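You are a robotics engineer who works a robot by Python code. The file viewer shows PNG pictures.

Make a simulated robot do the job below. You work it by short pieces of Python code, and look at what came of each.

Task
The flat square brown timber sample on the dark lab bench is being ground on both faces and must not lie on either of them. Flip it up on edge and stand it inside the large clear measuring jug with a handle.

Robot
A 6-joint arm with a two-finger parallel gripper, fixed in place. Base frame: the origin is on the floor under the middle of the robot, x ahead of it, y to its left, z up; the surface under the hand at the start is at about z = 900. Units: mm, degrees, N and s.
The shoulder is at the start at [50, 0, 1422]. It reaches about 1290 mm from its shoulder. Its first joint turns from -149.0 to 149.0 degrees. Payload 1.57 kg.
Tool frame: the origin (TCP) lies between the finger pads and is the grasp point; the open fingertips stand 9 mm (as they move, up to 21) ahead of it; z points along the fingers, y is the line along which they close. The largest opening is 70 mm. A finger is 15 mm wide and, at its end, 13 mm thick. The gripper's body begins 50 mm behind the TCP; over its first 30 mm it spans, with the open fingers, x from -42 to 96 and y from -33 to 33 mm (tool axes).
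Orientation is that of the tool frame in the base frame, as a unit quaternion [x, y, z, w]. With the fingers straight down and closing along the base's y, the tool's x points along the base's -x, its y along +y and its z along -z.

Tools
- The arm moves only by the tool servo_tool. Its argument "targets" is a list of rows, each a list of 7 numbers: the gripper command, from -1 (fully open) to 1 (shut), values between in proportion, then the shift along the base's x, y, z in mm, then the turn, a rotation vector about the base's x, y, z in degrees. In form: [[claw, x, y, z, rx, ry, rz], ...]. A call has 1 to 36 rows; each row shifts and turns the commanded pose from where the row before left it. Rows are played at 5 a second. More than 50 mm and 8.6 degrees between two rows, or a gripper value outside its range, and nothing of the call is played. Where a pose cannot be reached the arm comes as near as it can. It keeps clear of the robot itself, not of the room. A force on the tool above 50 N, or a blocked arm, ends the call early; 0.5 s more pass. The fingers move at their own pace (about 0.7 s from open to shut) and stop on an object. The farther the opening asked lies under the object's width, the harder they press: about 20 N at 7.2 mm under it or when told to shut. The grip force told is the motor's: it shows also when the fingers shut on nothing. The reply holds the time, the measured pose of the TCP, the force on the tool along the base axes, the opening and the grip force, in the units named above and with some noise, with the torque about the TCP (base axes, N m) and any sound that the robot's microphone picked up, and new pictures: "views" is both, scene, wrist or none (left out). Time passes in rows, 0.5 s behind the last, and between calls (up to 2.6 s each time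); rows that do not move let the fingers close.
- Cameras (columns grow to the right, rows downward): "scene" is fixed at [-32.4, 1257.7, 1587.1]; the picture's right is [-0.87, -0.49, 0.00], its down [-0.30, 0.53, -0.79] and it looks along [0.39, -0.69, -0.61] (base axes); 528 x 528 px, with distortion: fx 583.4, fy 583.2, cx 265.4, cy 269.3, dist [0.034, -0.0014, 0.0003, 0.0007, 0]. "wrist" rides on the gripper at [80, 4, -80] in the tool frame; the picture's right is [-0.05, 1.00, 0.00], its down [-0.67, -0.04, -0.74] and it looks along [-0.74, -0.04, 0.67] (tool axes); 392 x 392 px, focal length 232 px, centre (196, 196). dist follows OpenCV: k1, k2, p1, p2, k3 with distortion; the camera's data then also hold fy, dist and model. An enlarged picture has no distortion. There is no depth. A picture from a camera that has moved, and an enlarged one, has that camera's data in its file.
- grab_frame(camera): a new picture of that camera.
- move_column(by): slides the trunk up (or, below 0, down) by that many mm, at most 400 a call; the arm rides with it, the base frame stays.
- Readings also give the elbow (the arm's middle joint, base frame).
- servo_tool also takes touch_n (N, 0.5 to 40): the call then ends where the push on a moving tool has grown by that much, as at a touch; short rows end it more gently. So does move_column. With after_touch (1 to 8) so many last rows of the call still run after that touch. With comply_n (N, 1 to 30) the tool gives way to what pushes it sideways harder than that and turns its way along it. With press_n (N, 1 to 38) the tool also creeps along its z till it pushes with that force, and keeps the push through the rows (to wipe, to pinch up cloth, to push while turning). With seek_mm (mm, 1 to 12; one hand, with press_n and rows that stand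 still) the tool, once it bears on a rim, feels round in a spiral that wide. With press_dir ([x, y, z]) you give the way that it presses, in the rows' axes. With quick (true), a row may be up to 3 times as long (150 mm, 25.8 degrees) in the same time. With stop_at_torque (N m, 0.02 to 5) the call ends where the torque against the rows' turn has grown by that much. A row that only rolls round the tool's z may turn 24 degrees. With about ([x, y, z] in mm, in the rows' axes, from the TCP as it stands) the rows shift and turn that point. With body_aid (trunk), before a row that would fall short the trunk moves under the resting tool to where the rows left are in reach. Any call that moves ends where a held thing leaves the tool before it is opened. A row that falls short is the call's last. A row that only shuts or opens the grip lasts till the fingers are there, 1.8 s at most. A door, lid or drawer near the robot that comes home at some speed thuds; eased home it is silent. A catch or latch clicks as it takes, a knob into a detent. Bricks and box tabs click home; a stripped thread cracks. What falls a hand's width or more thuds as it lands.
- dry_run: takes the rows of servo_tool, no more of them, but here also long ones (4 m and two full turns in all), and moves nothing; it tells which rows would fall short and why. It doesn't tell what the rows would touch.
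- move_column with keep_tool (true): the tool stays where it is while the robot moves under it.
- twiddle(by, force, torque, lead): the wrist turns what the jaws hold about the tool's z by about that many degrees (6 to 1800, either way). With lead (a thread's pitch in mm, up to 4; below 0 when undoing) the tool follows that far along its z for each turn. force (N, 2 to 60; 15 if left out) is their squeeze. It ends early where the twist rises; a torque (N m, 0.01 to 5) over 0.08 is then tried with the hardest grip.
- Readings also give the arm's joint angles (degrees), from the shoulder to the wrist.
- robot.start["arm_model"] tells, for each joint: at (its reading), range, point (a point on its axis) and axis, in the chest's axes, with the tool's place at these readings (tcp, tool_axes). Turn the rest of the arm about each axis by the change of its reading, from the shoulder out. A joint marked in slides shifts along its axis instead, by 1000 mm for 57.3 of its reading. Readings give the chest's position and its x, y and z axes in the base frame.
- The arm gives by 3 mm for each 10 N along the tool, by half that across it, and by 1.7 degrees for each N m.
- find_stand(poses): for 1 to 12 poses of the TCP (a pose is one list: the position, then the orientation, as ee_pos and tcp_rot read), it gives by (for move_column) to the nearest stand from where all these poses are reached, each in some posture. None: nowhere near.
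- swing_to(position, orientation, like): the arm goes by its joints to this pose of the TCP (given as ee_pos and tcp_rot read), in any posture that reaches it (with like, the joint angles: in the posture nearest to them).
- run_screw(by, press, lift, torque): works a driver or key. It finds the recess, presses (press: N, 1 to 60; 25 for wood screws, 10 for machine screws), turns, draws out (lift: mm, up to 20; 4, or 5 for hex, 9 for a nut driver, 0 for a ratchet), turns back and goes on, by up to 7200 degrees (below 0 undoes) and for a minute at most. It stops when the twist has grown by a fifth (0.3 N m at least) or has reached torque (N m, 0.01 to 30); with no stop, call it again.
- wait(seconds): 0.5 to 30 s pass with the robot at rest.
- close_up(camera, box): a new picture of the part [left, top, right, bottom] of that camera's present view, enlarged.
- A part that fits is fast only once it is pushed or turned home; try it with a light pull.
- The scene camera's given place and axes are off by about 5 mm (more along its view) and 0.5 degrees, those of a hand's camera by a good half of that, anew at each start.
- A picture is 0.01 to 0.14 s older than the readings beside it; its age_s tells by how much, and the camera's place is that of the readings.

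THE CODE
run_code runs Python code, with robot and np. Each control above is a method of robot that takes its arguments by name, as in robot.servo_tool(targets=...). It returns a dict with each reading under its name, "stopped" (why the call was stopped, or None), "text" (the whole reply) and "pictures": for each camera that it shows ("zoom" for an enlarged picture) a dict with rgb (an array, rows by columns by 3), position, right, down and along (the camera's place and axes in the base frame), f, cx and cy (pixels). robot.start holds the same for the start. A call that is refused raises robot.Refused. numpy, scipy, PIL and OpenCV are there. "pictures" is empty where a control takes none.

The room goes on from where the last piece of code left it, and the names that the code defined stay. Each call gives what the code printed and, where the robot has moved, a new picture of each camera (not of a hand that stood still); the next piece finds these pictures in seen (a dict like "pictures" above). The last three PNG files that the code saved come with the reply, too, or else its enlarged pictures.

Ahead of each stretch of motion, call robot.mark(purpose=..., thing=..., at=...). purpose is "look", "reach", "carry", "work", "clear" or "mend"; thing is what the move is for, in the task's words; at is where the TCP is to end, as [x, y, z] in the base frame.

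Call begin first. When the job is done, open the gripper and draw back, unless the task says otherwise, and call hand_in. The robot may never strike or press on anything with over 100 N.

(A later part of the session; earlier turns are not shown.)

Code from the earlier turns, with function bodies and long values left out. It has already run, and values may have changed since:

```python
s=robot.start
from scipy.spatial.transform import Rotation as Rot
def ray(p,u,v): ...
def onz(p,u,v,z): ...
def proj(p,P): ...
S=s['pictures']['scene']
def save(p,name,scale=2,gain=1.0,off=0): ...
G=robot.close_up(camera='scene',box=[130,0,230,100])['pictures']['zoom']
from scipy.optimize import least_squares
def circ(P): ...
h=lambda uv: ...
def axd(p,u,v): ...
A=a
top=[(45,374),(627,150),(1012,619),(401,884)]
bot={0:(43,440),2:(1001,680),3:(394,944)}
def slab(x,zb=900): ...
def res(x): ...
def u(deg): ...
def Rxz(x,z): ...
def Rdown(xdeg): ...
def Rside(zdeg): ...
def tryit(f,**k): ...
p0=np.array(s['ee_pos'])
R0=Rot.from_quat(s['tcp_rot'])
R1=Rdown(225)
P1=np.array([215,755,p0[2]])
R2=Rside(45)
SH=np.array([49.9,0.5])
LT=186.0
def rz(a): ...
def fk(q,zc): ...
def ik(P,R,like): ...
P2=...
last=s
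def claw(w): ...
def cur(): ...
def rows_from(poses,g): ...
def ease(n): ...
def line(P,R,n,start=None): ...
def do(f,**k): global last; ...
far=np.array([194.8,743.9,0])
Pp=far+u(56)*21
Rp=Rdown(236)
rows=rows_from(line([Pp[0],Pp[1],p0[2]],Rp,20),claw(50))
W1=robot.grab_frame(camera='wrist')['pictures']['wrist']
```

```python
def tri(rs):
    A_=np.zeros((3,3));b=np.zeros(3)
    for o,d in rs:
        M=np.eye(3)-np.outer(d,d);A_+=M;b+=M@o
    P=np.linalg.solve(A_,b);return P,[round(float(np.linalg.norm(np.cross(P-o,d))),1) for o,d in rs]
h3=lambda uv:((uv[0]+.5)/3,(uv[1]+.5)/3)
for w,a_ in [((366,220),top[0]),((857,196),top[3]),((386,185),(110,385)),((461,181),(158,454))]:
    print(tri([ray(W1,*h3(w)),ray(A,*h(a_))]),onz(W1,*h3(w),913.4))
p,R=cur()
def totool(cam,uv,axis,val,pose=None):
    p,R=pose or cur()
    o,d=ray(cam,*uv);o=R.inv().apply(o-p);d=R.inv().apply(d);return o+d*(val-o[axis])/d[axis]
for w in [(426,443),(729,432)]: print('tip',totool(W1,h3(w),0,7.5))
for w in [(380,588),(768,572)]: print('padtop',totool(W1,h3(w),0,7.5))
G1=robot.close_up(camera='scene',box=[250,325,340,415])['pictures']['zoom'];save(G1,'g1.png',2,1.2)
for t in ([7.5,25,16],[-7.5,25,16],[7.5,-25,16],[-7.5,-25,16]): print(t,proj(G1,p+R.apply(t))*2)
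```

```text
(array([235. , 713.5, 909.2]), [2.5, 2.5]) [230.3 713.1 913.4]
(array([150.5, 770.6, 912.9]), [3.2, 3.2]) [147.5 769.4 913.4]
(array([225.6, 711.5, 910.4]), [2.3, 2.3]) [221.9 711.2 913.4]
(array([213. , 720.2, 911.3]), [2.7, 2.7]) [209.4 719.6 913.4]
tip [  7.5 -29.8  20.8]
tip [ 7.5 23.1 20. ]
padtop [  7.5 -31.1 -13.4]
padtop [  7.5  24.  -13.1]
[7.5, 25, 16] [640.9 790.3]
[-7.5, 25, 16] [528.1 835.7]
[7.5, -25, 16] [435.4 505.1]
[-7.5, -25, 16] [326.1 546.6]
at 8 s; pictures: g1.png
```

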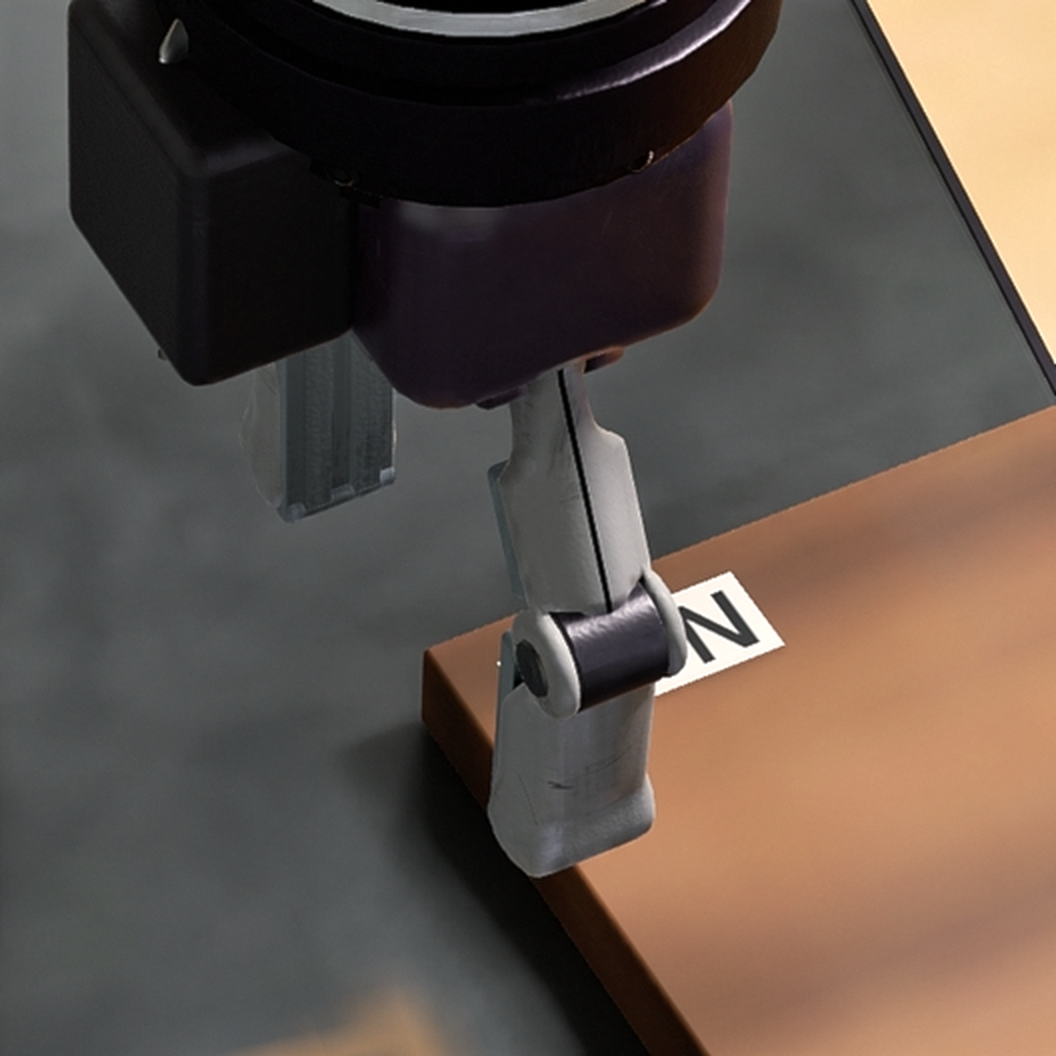

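```python
pose1=cur()
do(robot.move_column,by=-65,touch_n=4)
pose2=cur()
W2=robot.grab_frame(camera='wrist')['pictures']['wrist'];save(W2,'w2.png',3)
G2=robot.close_up(camera='scene',box=[255,355,345,445])['pictures']['zoom'];save(G2,'g2.png',2,1.4)
W2z=robot.close_up(camera='wrist',box=[40,0,370,330])['pictures']['zoom'];print(W2z['rgb'].shape)
```

```text
t: 12.7
ee_pos: [207.7, 759.3, 920.6]
tcp_rot: [-0.471, 0.882, -0.001, 0.001]
contact_force: [-0.3, -0.6, -1.0]
torque: [-0.01, 0.02, -0.01]
grip_width: 49.8
grasp_force: 0.0
joint angles: [-78.3, 0.0, 8.5, 8.5, -0.1, -90.0, 22.1]
elbow: [187.9, 661.8, 1104.5]
trunk travel left (down, up): [-602.0, 368.0]
chest position: [0.1, 0.7, 1106.7]
chest axes: [[1.0, 0.0, 0.0002], [0.0, 1.0, -0.0002], [-0.0002, 0.0002, 1.0]]

(392, 392, 3)
at 13 s; pictures: scene, wrist, w2.png, g2.png
```

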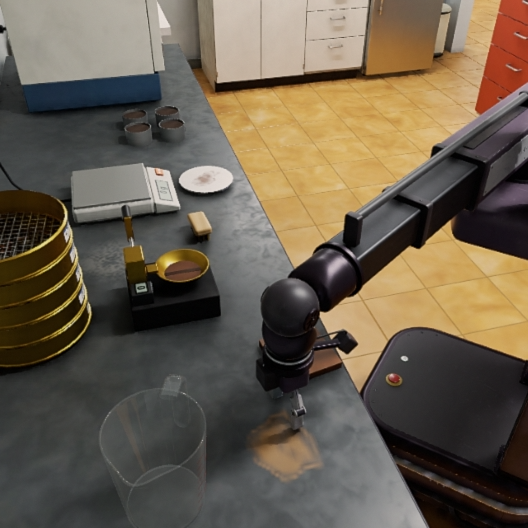

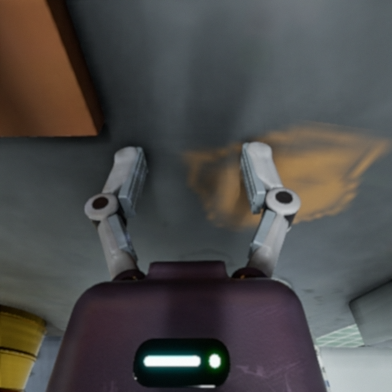

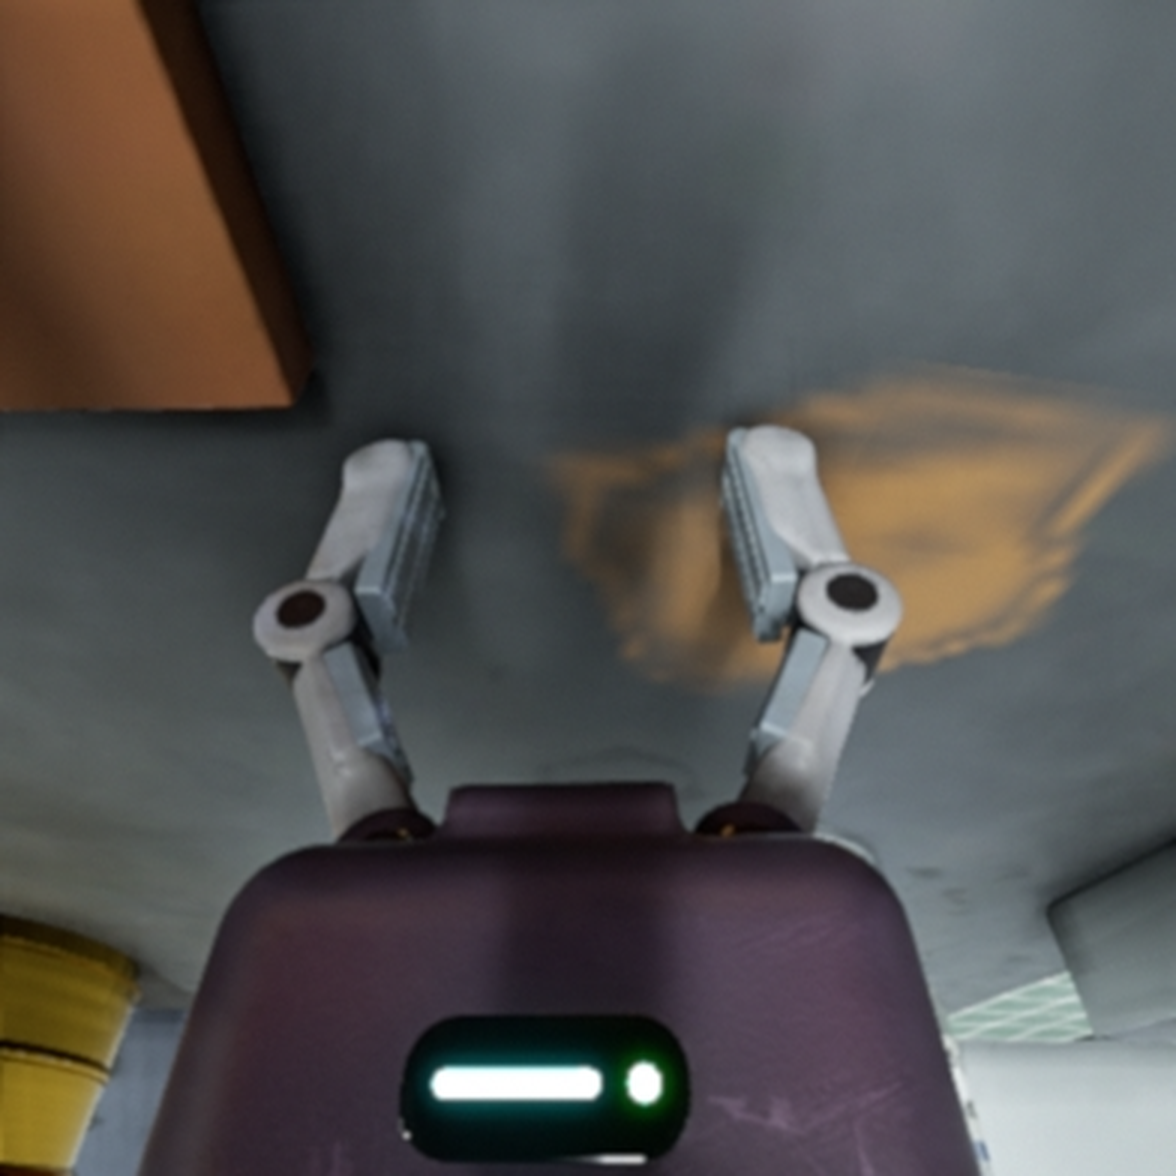

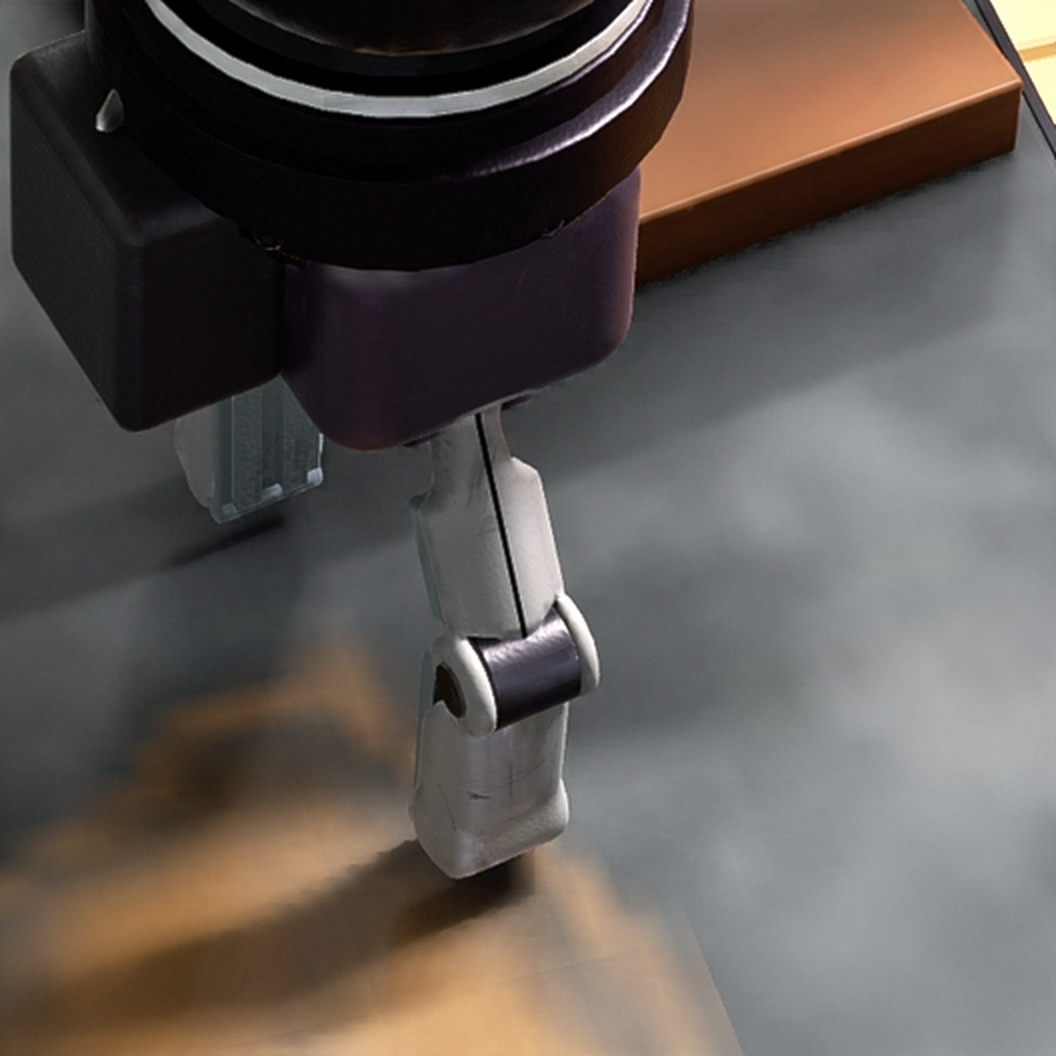

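```python
B=robot.close_up(camera='scene',box=[250,295,360,405])['pictures']['zoom'];save(B,'b.png',2,1.4)
J1b=robot.close_up(camera='scene',box=[90,370,220,500])['pictures']['zoom'];save(J1b,'j1b.png',2,2.5,25)
W3=robot.grab_frame(camera='wrist')['pictures']['wrist'];save(W3,'w3.png',3,1.4)
print([onz(W2,*h3(w),912.5) for w in [(293,404),(0,409),(150,0)]], onz(W2,*h3((315,365)),899))
print([onz(G2,*h(w),913.4) for w in [(1021,82),(640,221),(965,0)]])
```

```text
[array([229.2, 715.5, 912.5]), array([264.5, 690.2, 912.5]), array([201.6, 679.4, 912.5])] [230.8 716.3 899. ]
[array([177.4, 639. , 913.4]), array([211. , 686.5, 913.4]), array([190.1, 628.7, 913.4])]
at 13 s; pictures: b.png, j1b.png, w3.png
```

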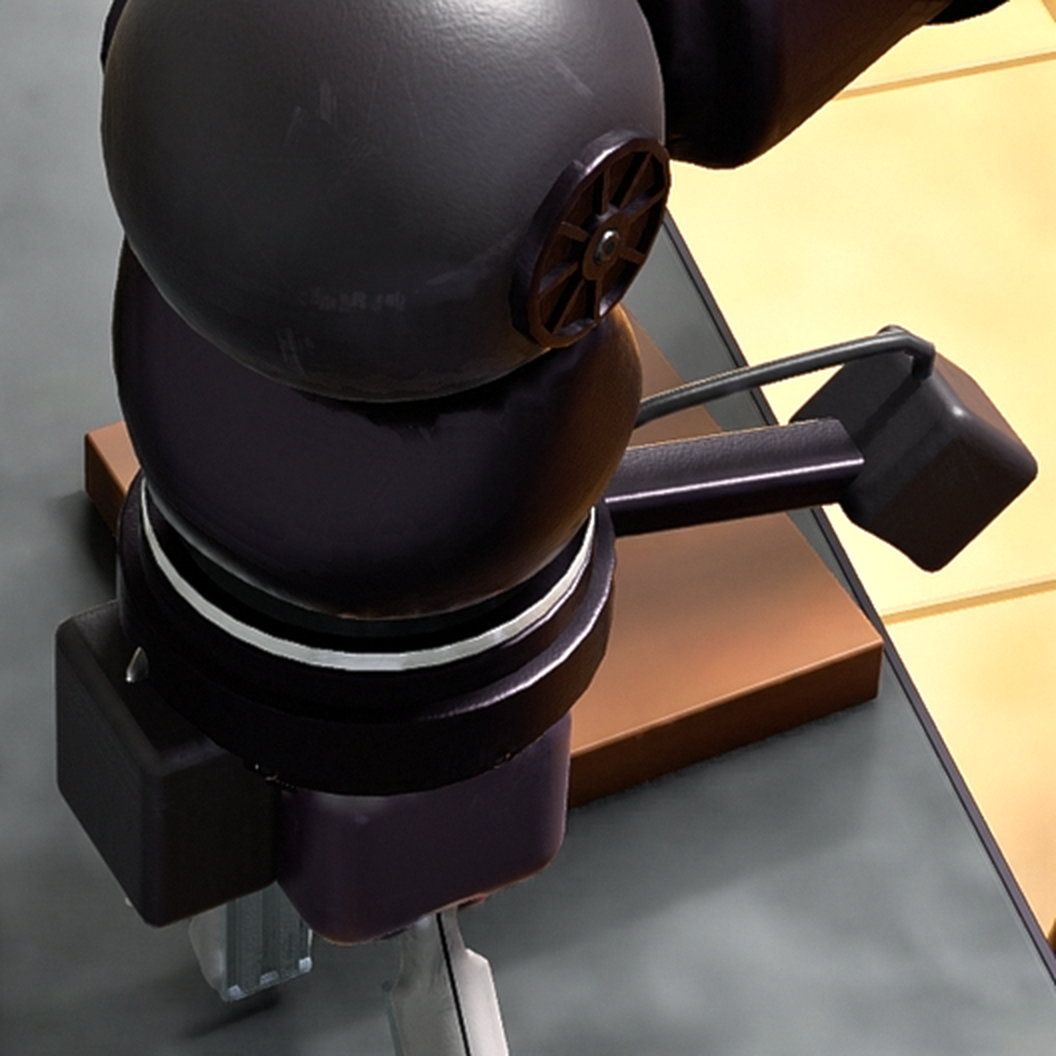

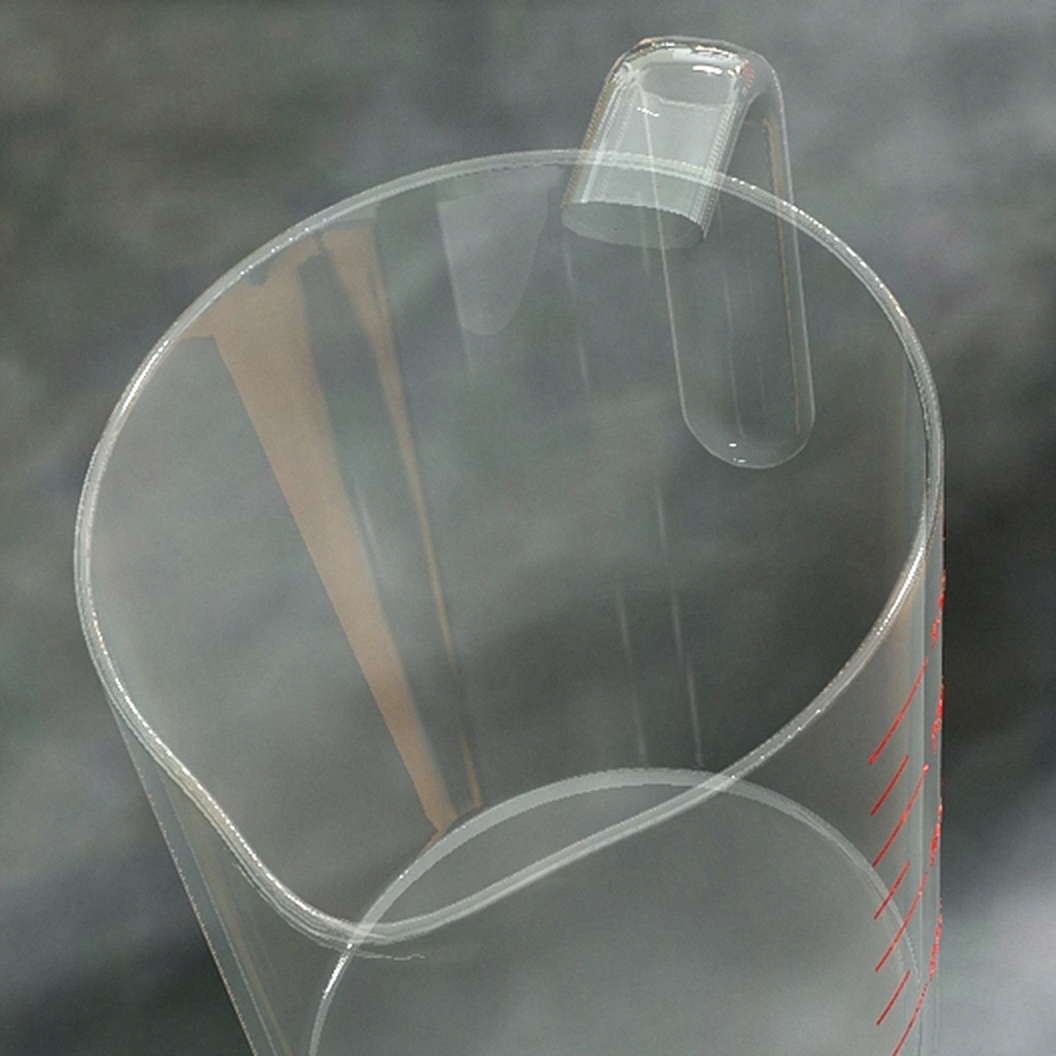

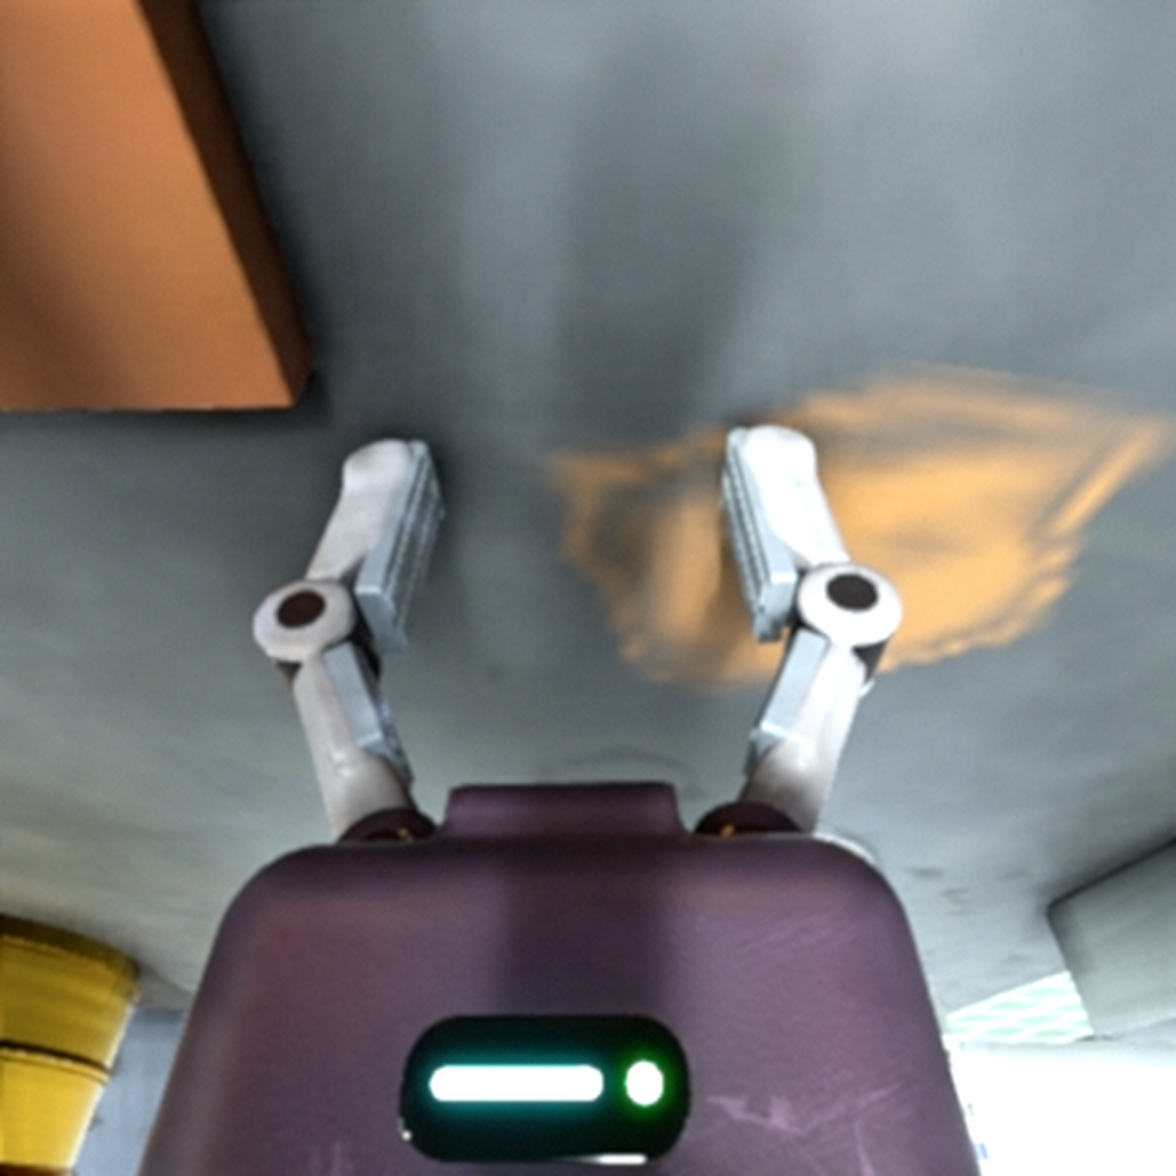

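```python
hh=lambda uv:(uv[0]/2,uv[1]/2)
h3=lambda uv:(uv[0]/3,uv[1]/3)
def corr(cam,d):
    M=np.c_[cam['right'],cam['down'],cam['along']]
    M2=M@Rot.from_rotvec(d[3:],degrees=True).as_matrix()
    c=dict(cam);c['position']=np.array(cam['position'])+M@d[:3];c['right'],c['down'],c['along']=M2.T;return c
def campose(cam):
    # tool pose implied by a wrist picture's data
    M=np.c_[cam['right'],cam['down'],cam['along']];return M
def dline(cam,P,Q,uv):
    a_,b_=proj(cam,P),proj(cam,Q);t=(b_-a_)/np.linalg.norm(b_-a_);v=np.array(uv)-a_;return np.array([t[0]*v[1]-t[1]*v[0]])
def resid(x):
    ds,dw=x[:6],x[6:12];zb,L,T,tz=x[12:16];s1=x[16:19];s2=x[19:22];dp=x[22:31].reshape(3,3);hw=x[31]
    r=[ds/[4,4,7,.4,.4,.4],dw/[2.5,2.5,4,.25,.25,.25],dp.ravel()/.6,[(tz-16)/1.5],[(zb-900)/5],[(hw-7.3)/.3]]
    sc=lambda c:corr(c,ds)
    def wc(c,i):
        c=corr(c,dw);c['position']=c['position']+dp[i];return c
    T1,B1=slab([*s1,L,L,T],zb);T2,B2=slab([*s2,L,L,T],zb)
    for i in range(4): r.append((proj(sc(A),T1[i])-hh(top[i]))/1.2)
    for i in bot: r.append((proj(sc(A),B1[i])-hh(bot[i]))/1.2)
    r.append((proj(wc(W1,1),T1[0])-h3((366,220)))/.8);r.append((proj(wc(W1,1),T1[3])-h3((857,196)))/.8)
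    r.append(dline(wc(W1,1),T1[0],T1[1],h3((306,0)))/.8);r.append(dline(wc(W1,1),T1[3],T1[2],h3((899,0)))/.8)
    for P,uv in [(T2[0],(85,433)),(B2[0],(85,492)),(T2[2],(882,637)),(B2[2],(877,695))]: r.append((proj(sc(B),P)-hh(uv))/1.2)
    r.append(dline(sc(B),T2[2],T2[3],hh((572,752)))/1.2);r.append(dline(sc(B),T2[2],T2[1],hh((640,325)))/1.2)
    r.append((proj(wc(W2,2),T2[3])-h3((294,405)))/1);r.append((proj(wc(W2,2),B2[3])-h3((315,365)))/2)
    r.append(dline(wc(W2,2),T2[3],T2[0],h3((0,409))));r.append(dline(wc(W2,2),T2[3],T2[2],h3((150,0))));r.append(dline(wc(W2,2),B2[3],B2[2],h3((200,0)))/2)
    for i,(cam,(p,R),obs) in enumerate([(G,(p0,R0),[([-hw,-34.8,9],(555,603)),([hw,-34.8,9],(622,616))]),(G1,pose1,[([hw,-25,tz],(397,481)),([-hw,-25,tz],(289,523))]),(G2,pose2,[([hw,-25,tz],(324,482)),([-hw,-25,tz],(220,524))])]):
        for t,uv in obs: r.append((proj(sc(cam),p+dp[i]+R.apply(t))-hh(uv))/1.5)
    for i,cam,(p,R) in [(1,W1,pose1),(2,W2,pose2)]:
        for t,uv in [([hw,-25,tz],(428,443)),([hw,25,tz],(728,432))]:
            r.append((proj(corr(cam,dw),p+R.apply(t))-h3(uv))/1.8)
    return np.concatenate(r)
x0=np.r_[np.zeros(12),900,99,13.4,16,167,703,.98,246,650,.95,np.zeros(9),7.3]
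sol=least_squares(resid,x0);x=sol.x;sd=np.sqrt(np.diag(np.linalg.inv(sol.jac.T@sol.jac)))
np.set_printoptions(precision=2,suppress=True,linewidth=150)
print(x[:22]);print(sd[:22]);print(sol.fun)
DS,DW=x[:6],x[6:12];ZB,LS,TS=x[12:15];S2=x[19:22]
Nn,Tt=u(45),u(135)
def nt(P):d=np.r_[np.array(P)[:2]-SH,0];return np.array([d@Nn,d@Tt])
def xy(n,t,z=0):return np.r_[SH,z]+n*Nn+t*Tt
print('slab',nt(S2),np.degrees(S2[2]))
print('edge',[nt(onz(corr(A,DS),*hh(q),ZB)) for q in [(537,0),(553,0),(917,722),(1055,1012),(1055,985)]],[nt(onz(corr(B,DS),*hh(q),ZB)) for q in [(668,210),(668,232)]])
for psi in (95,95.3,95.6,96):
  for rad in (478,480,482,485):
    P,R=fk([psi,rad,-90,-55,0],1106.6);print(psi,rad,robot.find_stand(poses=[[*P,*R.as_quat()]])['text'],end='; ')
  print()
```

```text
[  2.08  -0.16  -1.7   -0.2    0.12  -0.23   1.31   1.94   3.12   0.14   0.44  -0.19 899.49  98.88  13.46  16.76 161.55 703.67   0.98 240.45 651.17
   0.95]
[2.54 2.64 2.42 0.15 0.16 0.1  0.6  1.03 0.95 0.23 0.22 0.18 1.5  0.38 0.31 1.23 0.55 0.63 0.   0.54 0.69 0.  ]
[ 0.52 -0.04 -0.24 -0.49  0.29 -0.57  0.52  0.78  0.78  0.56  1.78 -0.75 -0.37 -0.33  0.14  0.18 -0.15  0.05  0.26  0.51 -0.19  0.51 -0.1   0.35
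 -0.14  0.34 -0.48  0.01  0.67 -0.55 -0.54 -0.84 -0.32 -1.03  0.36  0.24 -0.19  0.4   1.1  -0.26 -0.9  -0.31 -1.91  0.49 -0.18  0.45 -0.1  -0.7
  1.29  1.11  0.51  0.55  0.43  0.43  0.87  0.18  0.93 -1.35  0.62  2.71 -0.26 -0.27  0.01 -0.17  0.15  0.33  1.14  0.4   0.63 -0.7  -0.96 -0.31
 -1.39  1.08 -0.07  1.23 -0.26 -0.44 -0.04 -0.21 -0.27]
slab [594.83 325.36] 54.705643749950966
edge [array([533.03, 314.59]), array([530.61, 315.26]), array([532.36, 460.62]), array([534.01, 509.72]), array([532.21, 505.79])] [array([530.75, 243.94]), array([532.76, 249.52])]
95 478 by: None; 95 480 by: None; 95 482 by: None; 95 485 by: None; 
95.3 478 by: None; 95.3 480 by: None; 95.3 482 by: None; 95.3 485 by: None; 
95.6 478 by: None; 95.6 480 by: None; 95.6 482 by: None; 95.6 485 by: None; 
96 478 by: None; 96 480 by: None; 96 482 by: None; 96 485 by: None;
at 13 s; pictures: scene, wrist
```

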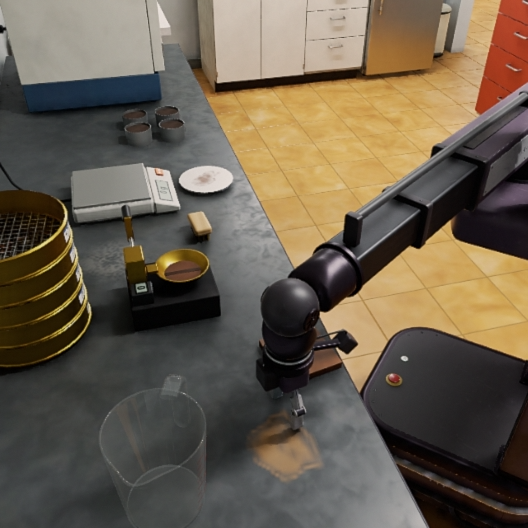

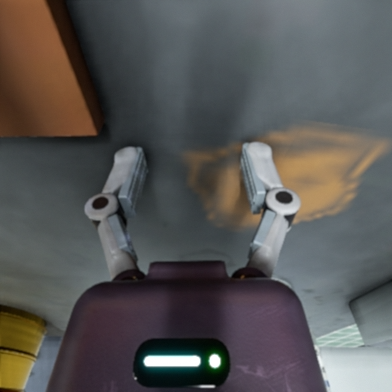

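```python
rads=(470,475,480,485,490,495,500,510,530,560,600)
print('    ',rads)
for psi in (88,90,92,93,94,94.5,95,95.5,96,98,102,110):
    o=[]
    for rad in rads:
        P,R=fk([psi,rad,-90,-55,0],1106.6);o.append(robot.find_stand(poses=[[*P,*R.as_quat()]])['text'][4:])
    print(psi,o)
```

```text
(470, 475, 480, 485, 490, 495, 500, 510, 530, 560, 600)
88 ['None', 'None', 'None', 'None', '0.0', '0.0', '0.0', '0.0', '0.0', '0.0', '0.0']
90 ['None', 'None', 'None', 'None', '0.0', '0.0', '0.0', '0.0', '0.0', '0.0', '0.0']
92 ['None', 'None', 'None', 'None', '0.0', '0.0', '0.0', '0.0', '0.0', '0.0', '0.0']
93 ['None', 'None', 'None', 'None', '0.0', '0.0', '0.0', '0.0', '0.0', '0.0', '0.0']
94 ['None', 'None', 'None', 'None', '0.0', '0.0', '0.0', '0.0', '0.0', '0.0', '0.0']
94.5 ['None', 'None', 'None', 'None', '0.0', '0.0', '0.0', '0.0', '0.0', '0.0', '0.0']
95 ['None', 'None', 'None', 'None', '0.0', '0.0', '0.0', '0.0', '0.0', '0.0', '0.0']
95.5 ['None', 'None', 'None', 'None', '0.0', '0.0', '0.0', '0.0', '0.0', '0.0', '0.0']
96 ['None', 'None', 'None', 'None', 'None', 'None', 'None', 'None', 'None', 'None', 'None']
98 ['None', 'None', 'None', 'None', 'None', 'None', 'None', 'None', 'None', 'None', 'None']
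102 ['None', 'None', 'None', 'None', 'None', 'None', 'None', 'None', 'None', 'None', 'None']
110 ['None', 'None', 'None', 'None', 'None', 'None', 'None', 'None', 'None', 'None', 'None']
at 13 s; pictures: scene, wrist
```

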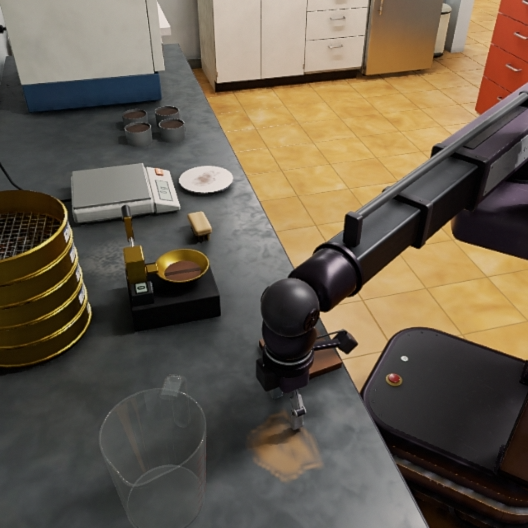

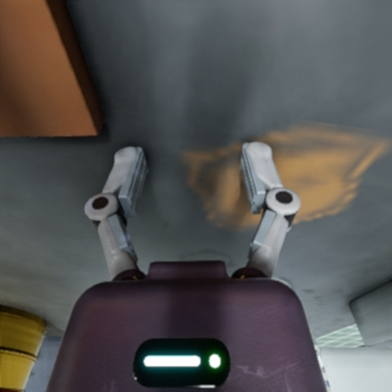

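```python
for n_,t_,zd in [(321.8,374,35),(313,377,62)]:
    P=xy(n_,t_,906.6)+186*u(zd);print(P,robot.find_stand(poses=[[*P,*Rside(zd).as_quat()]])['text'])
th0=np.degrees(S2[2]);c0=np.r_[S2[:2],0]
p,R=cur()
Pa=c0+u(th0)*67;Pa[2]=p[2]
rows=rows_from(line(Pa,Rdown(th0+180),8),claw(50))
print(robot.dry_run(targets=rows)['text'])
robot.mark(purpose='reach',thing='timber sample',at=[float(v) for v in Pa])
do(robot.servo_tool,targets=rows)
W3=robot.grab_frame(camera='wrist')['pictures']['wrist'];save(W3,'w3.png',3)
T2,B2=slab([*S2,LS,LS,TS],ZB);print([proj(corr(W3,DW),P)*3 for P in T2])
```

```text
[165.35 599.19 906.6 ] by: -200.0
[ 91.97 652.63 906.6 ] by: -200.0
every row is in reach
t: 14.8
ee_pos: [278.9, 704.5, 922.0]
tcp_rot: [-0.459, 0.888, 0.0, 0.0]
contact_force: [0.0, 0.0, -0.3]
torque: [0.02, 0.03, -0.04]
grip_width: 49.8
grasp_force: 0.0
joint angles: [-72.0, 0.0, 7.5, 7.5, 0.1, -90.0, 17.3]
elbow: [250.2, 610.0, 1103.0]
joints allow a turn about the tool's z of: [150.0, -190.0]
trunk travel left (down, up): [-602.0, 368.0]
chest position: [0.1, 0.6, 1107.0]
chest axes: [[1.0, 0.0, 0.0002], [0.0, 1.0, -0.0001], [-0.0002, 0.0001, 1.0]]

[array([242.93, 441.09]), array([ -656.9 , -1356.91]), array([ 1617.66, -1640.25]), array([905.93, 414.9 ])]
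at 15 s; pictures: scene, wrist, w3.png
```

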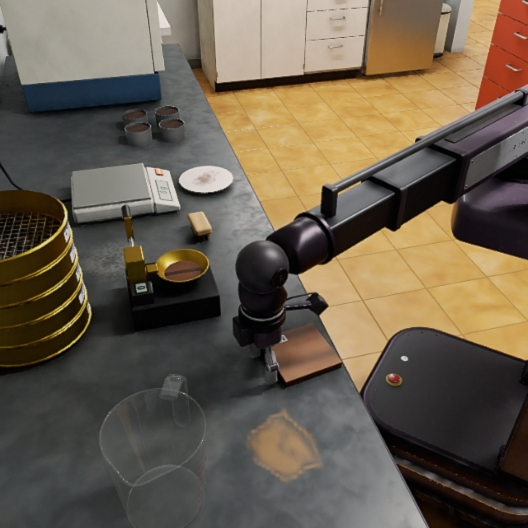

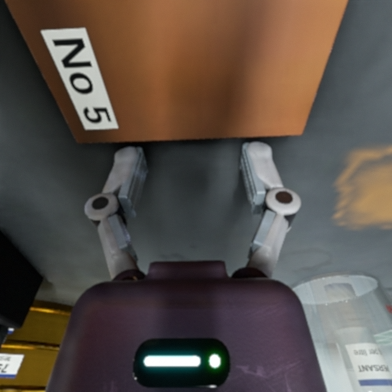

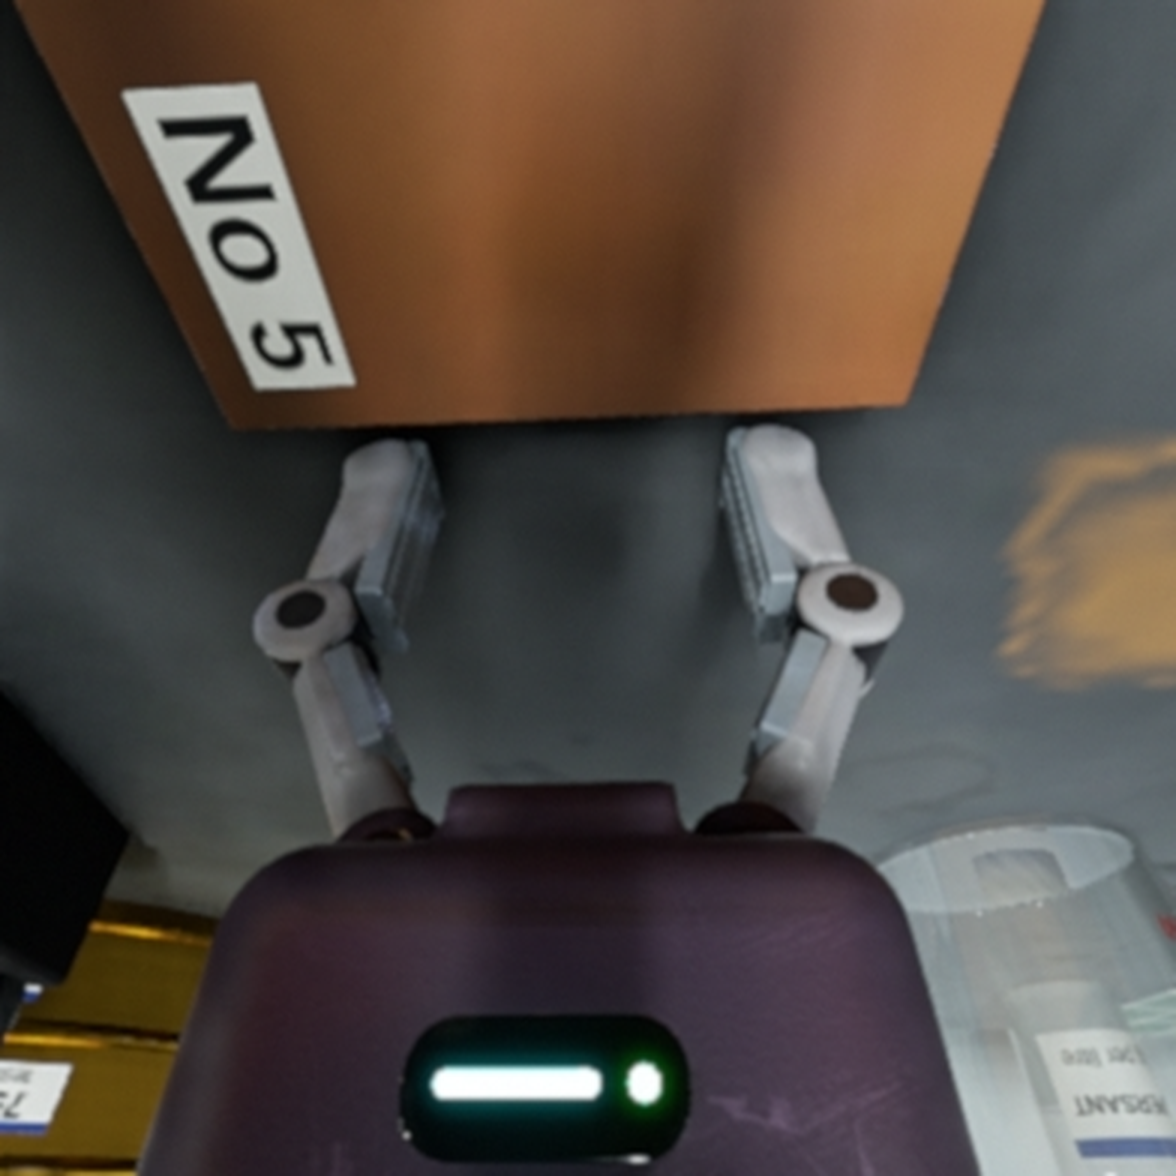

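```python
th1=35.;c=c0.copy();N=12
start=(np.array([Pa[0],Pa[1],0])*.5+np.r_[cur()[0][:2],0]*.5,Rdown(th0+180))
poses=[start,(c0+u(th0)*62.5,start[1]),(c0+u(th0)*57,start[1])]
w=np.ones(N);w[-1]=.4;w[-2]=.8;w/=w.sum();Ltot=45.3;e=0
for i in range(N):
    c=c-u(th0+(th1-th0)*(e+w[i]/2)-10.5)*Ltot*w[i];e+=w[i];th=th0+(th1-th0)*e
    poses.append((c+u(th)*57,Rdown(th+180)))
print(nt(c),poses[-1][0])
rows=rows_from(poses,claw(50))
print(robot.dry_run(targets=rows)['text'])
robot.mark(purpose='work',thing='timber sample',at=[float(poses[-1][0][0]),float(poses[-1][0][1]),921])
do(robot.servo_tool,targets=rows)
W4=robot.grab_frame(camera='wrist')['pictures']['wrist'];save(W4,'w4.png',3)
B4=robot.close_up(camera='scene',box=[270,305,380,415])['pictures']['zoom'];save(B4,'b4.png',2,1.3)
```

```text
[550.53 333.68] [249.92 658.43   0.  ]
every row is in reach
t: 17.8
ee_pos: [249.4, 658.9, 920.7]
tcp_rot: [-0.297, 0.955, -0.002, 0.0]
contact_force: [0.2, 0.5, 0.4]
torque: [0.02, 0.0, 0.01]
grip_width: 49.8
grasp_force: 0.0
joint angles: [-73.2, 0.0, 6.0, 6.0, 0.0, -90.1, 38.6]
elbow: [219.4, 563.6, 1105.9]
joints allow a turn about the tool's z of: [130.0, -210.0]
trunk travel left (down, up): [-602.0, 368.0]
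chest position: [0.1, 0.5, 1107.0]
chest axes: [[1.0, 0.0, 0.0001], [0.0, 1.0, 0.0], [-0.0001, 0.0, 1.0]]
at 18 s; pictures: scene, wrist, w4.png, b4.png
```

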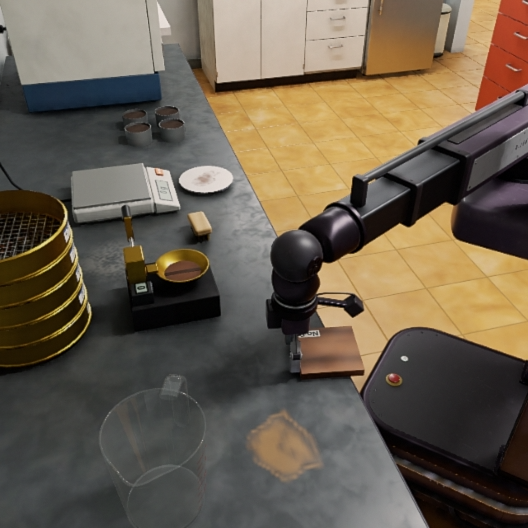

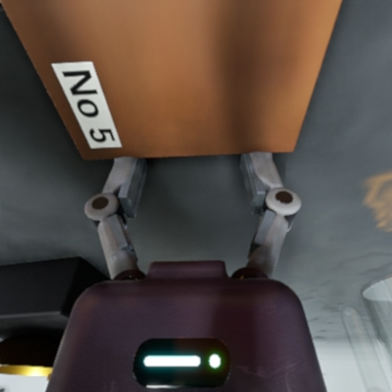

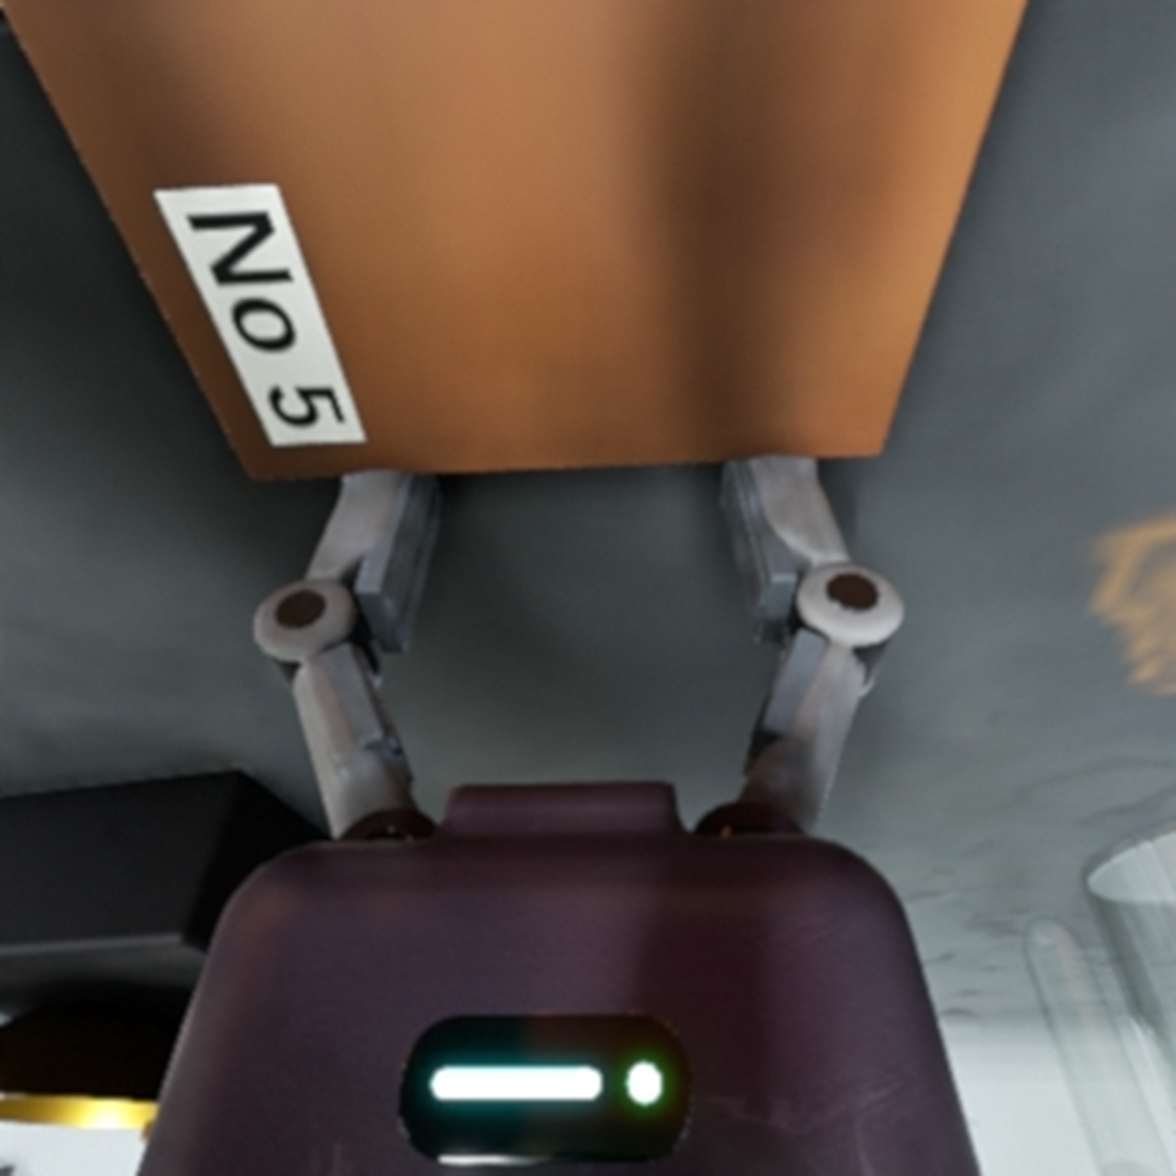

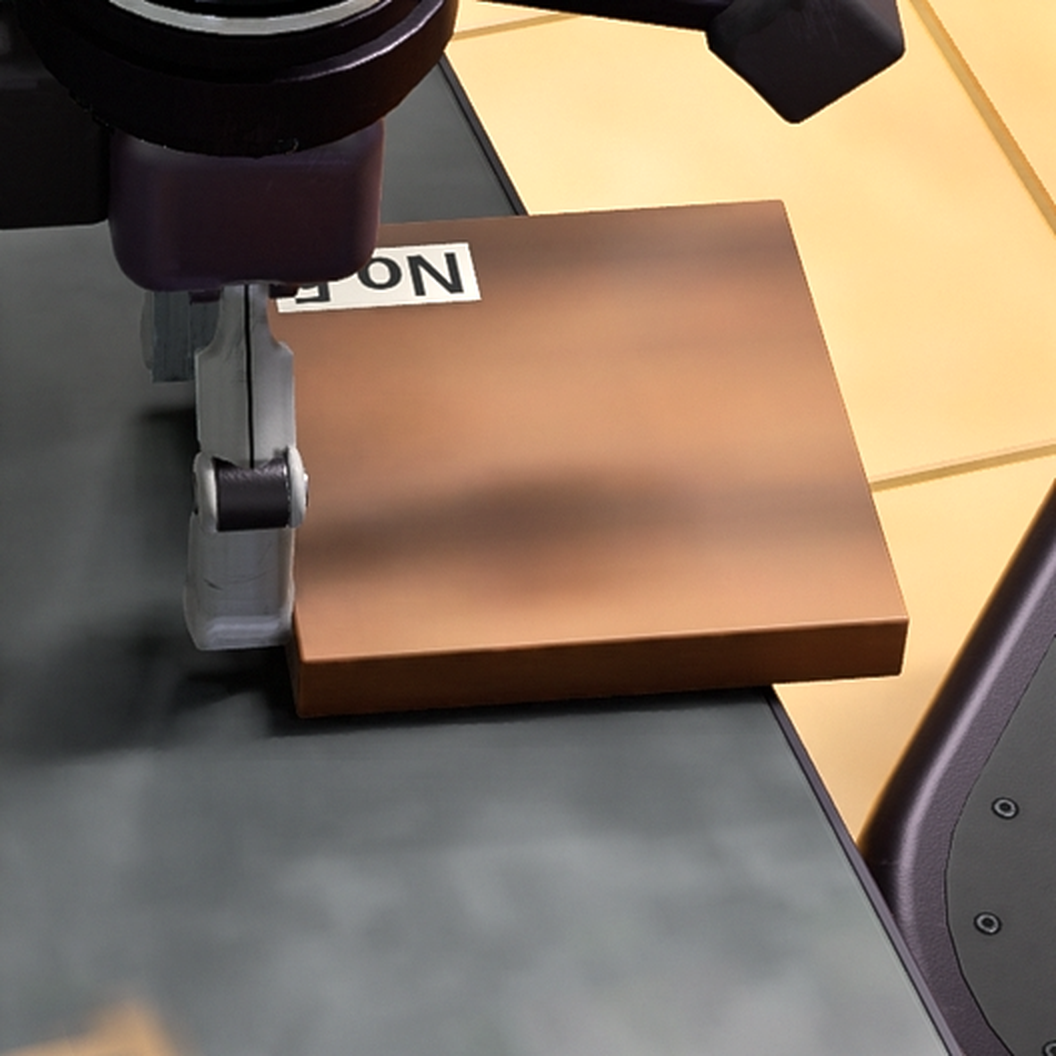

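```python
def fitslab(cam,obsT,obsB,x0):
    c=corr(cam,DS)
    def f(x):
        T,Bm=slab([*x,LS,LS,TS],ZB)
        return np.concatenate([proj(c,T[i])-hh(v) for i,v in obsT.items()]+[proj(c,Bm[i])-hh(v) for i,v in obsB.items()])
    r=least_squares(f,x0);print('res',r.fun);return r.x
S3=fitslab(B4,{1:(782,200),2:(909,618),3:(302,662)},{2:(902,673),3:(299,718)},[200,625,.6])
print(S3,nt(S3),np.degrees(S3[2]))
def slabdist(P,Sx):
    th=np.degrees(Sx[2]);d=P-np.r_[Sx[:2],ZB+TS/2]
    q=np.abs([d@u(th),d@u(th+90),d[2]])-[LS/2,LS/2,TS/2]
    return np.linalg.norm(np.maximum(q,0))+min(q.max(),0)
fp=np.array([[a_,b_,c_] for a_ in(-7.5,7.5) for b_ in(-38,-25,25,38) for c_ in(17,5,-15)]+[[96,4,-60],[70,4,-60]])
p,R=cur();w0=p-R.apply([0,0,LT]);w1=xy(313.5,376.5,w0[2])
sm=lambda t:(lambda v:v*v*(3-2*v))(np.clip(t,0,1))
poses=[];q=[0,-90,38];NN=22
for t in np.linspace(0,1,NN+1):
    el=90*sm(t/.9);az=34.6+(60-34.6)*sm((t-.15)/.85);ro=90*sm((t-.15)/.85)
    Rr=rz(az)*Rot.from_euler('y',-el,degrees=True)*Rdown(180)*rz(-ro)
    ww=w0+(w1-w0)*sm((t-.08)/.92)
    P=ww+Rr.apply([0,0,LT]);poses.append((P,Rr));qq,_=ik(P,Rr,q);q=qq[2:]
    pts=P+Rr.apply(fp)
    print(P,qq,round(min(slabdist(v,S3) for v in pts),1),round(pts[:,2].min(),1))
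print((poses[-1][1]*Rside(60).inv()).magnitude())
rows=rows_from(poses,claw(50));print(max(np.linalg.norm(r[4:]) for r in rows))
print(robot.dry_run(targets=rows)['text'])
```

```text
res [-0.81 -0.01  0.32  0.2   0.66 -0.82 -0.64  1.11  0.4  -0.35]
[203.49 624.84   0.61] [550.08 332.87] 34.87187267136221
[249.18 659.61 920.7 ] [ 73.18 688.58   0.   -90.    38.58] 0.2 903.7
[250.96 660.84 920.71] [ 73.18 688.58  -0.42 -89.48  38.58] 2.6 903.6
[255.94 664.27 920.89] [ 73.18 688.48  -1.6  -87.99  38.61] 9.1 903.6
[261.41 668.02 921.58] [ 73.34 686.05  -3.49 -85.66  38.88] 15.9 903.9
[266.21 671.33 923.27] [ 73.7  680.63  -6.03 -82.6   39.02] 22.3 905.2
[270.03 674.36 926.48] [ 74.25 672.6   -9.14 -78.93  37.85] 26.7 907.8
[272.47 677.26 931.68] [ 74.98 662.35 -12.74 -74.74  35.57] 29.7 912.0
[273.09 680.05 939.23] [ 75.87 650.29 -16.81 -70.14  32.47] 32.0 918.1
[271.41 682.68 949.31] [ 76.93 636.83 -21.33 -65.28  28.85] 34.7 926.1
[267.02 684.99 961.91] [ 78.13 622.37 -26.35 -60.31  25.  ] 37.2 936.1
[259.67 686.71 976.75] [ 79.47 607.31 -31.9  -55.38  21.23] 42.4 948.0
[249.28 687.56 993.39] [ 80.94 592.03 -38.05 -50.68  17.8 ] 51.4 961.6
[ 236.01  687.25 1011.19] [ 82.51 576.91 -44.85 -46.41  14.96] 64.0 976.5
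[ 220.28  685.6  1029.4 ] [ 84.16 562.27 -52.24 -42.74  12.84] 79.7 992.2
[ 202.73  682.57 1047.24] [ 85.86 548.43 -60.04 -39.8   11.44] 96.5 1008.3
[ 184.15  678.29 1063.9 ] [ 87.56 535.66 -67.88 -37.67  10.56] 112.6 1024.0
[ 165.44  673.06 1078.65] [ 89.23 524.17 -75.25 -36.31   9.87] 127.5 1038.5
[ 147.55  667.36 1090.84] [ 90.81 514.14 -81.57 -35.58   8.99] 140.3 1050.9
[ 131.36  661.73 1099.9 ] [ 92.24 505.71 -86.37 -35.28   7.63] 149.6 1060.6
[ 117.71  656.73 1105.31] [ 93.45 498.98 -89.26 -35.21   5.6 ] 155.5 1066.6
[ 107.29  652.84 1106.7 ] [ 94.4  494.04 -90.   -35.21   2.87] 157.6 1068.4
[ 100.67  650.35 1106.7 ] [ 95.   490.99 -90.   -35.21   0.74] 158.3 1068.6
[  98.35  649.48 1106.7 ] [ 95.22 489.93 -90.   -35.22  -0.  ] 158.7 1068.7
5.960990477592169e-16
10.69790497363301
every row is in reach
at 18 s; pictures: scene, wrist
```

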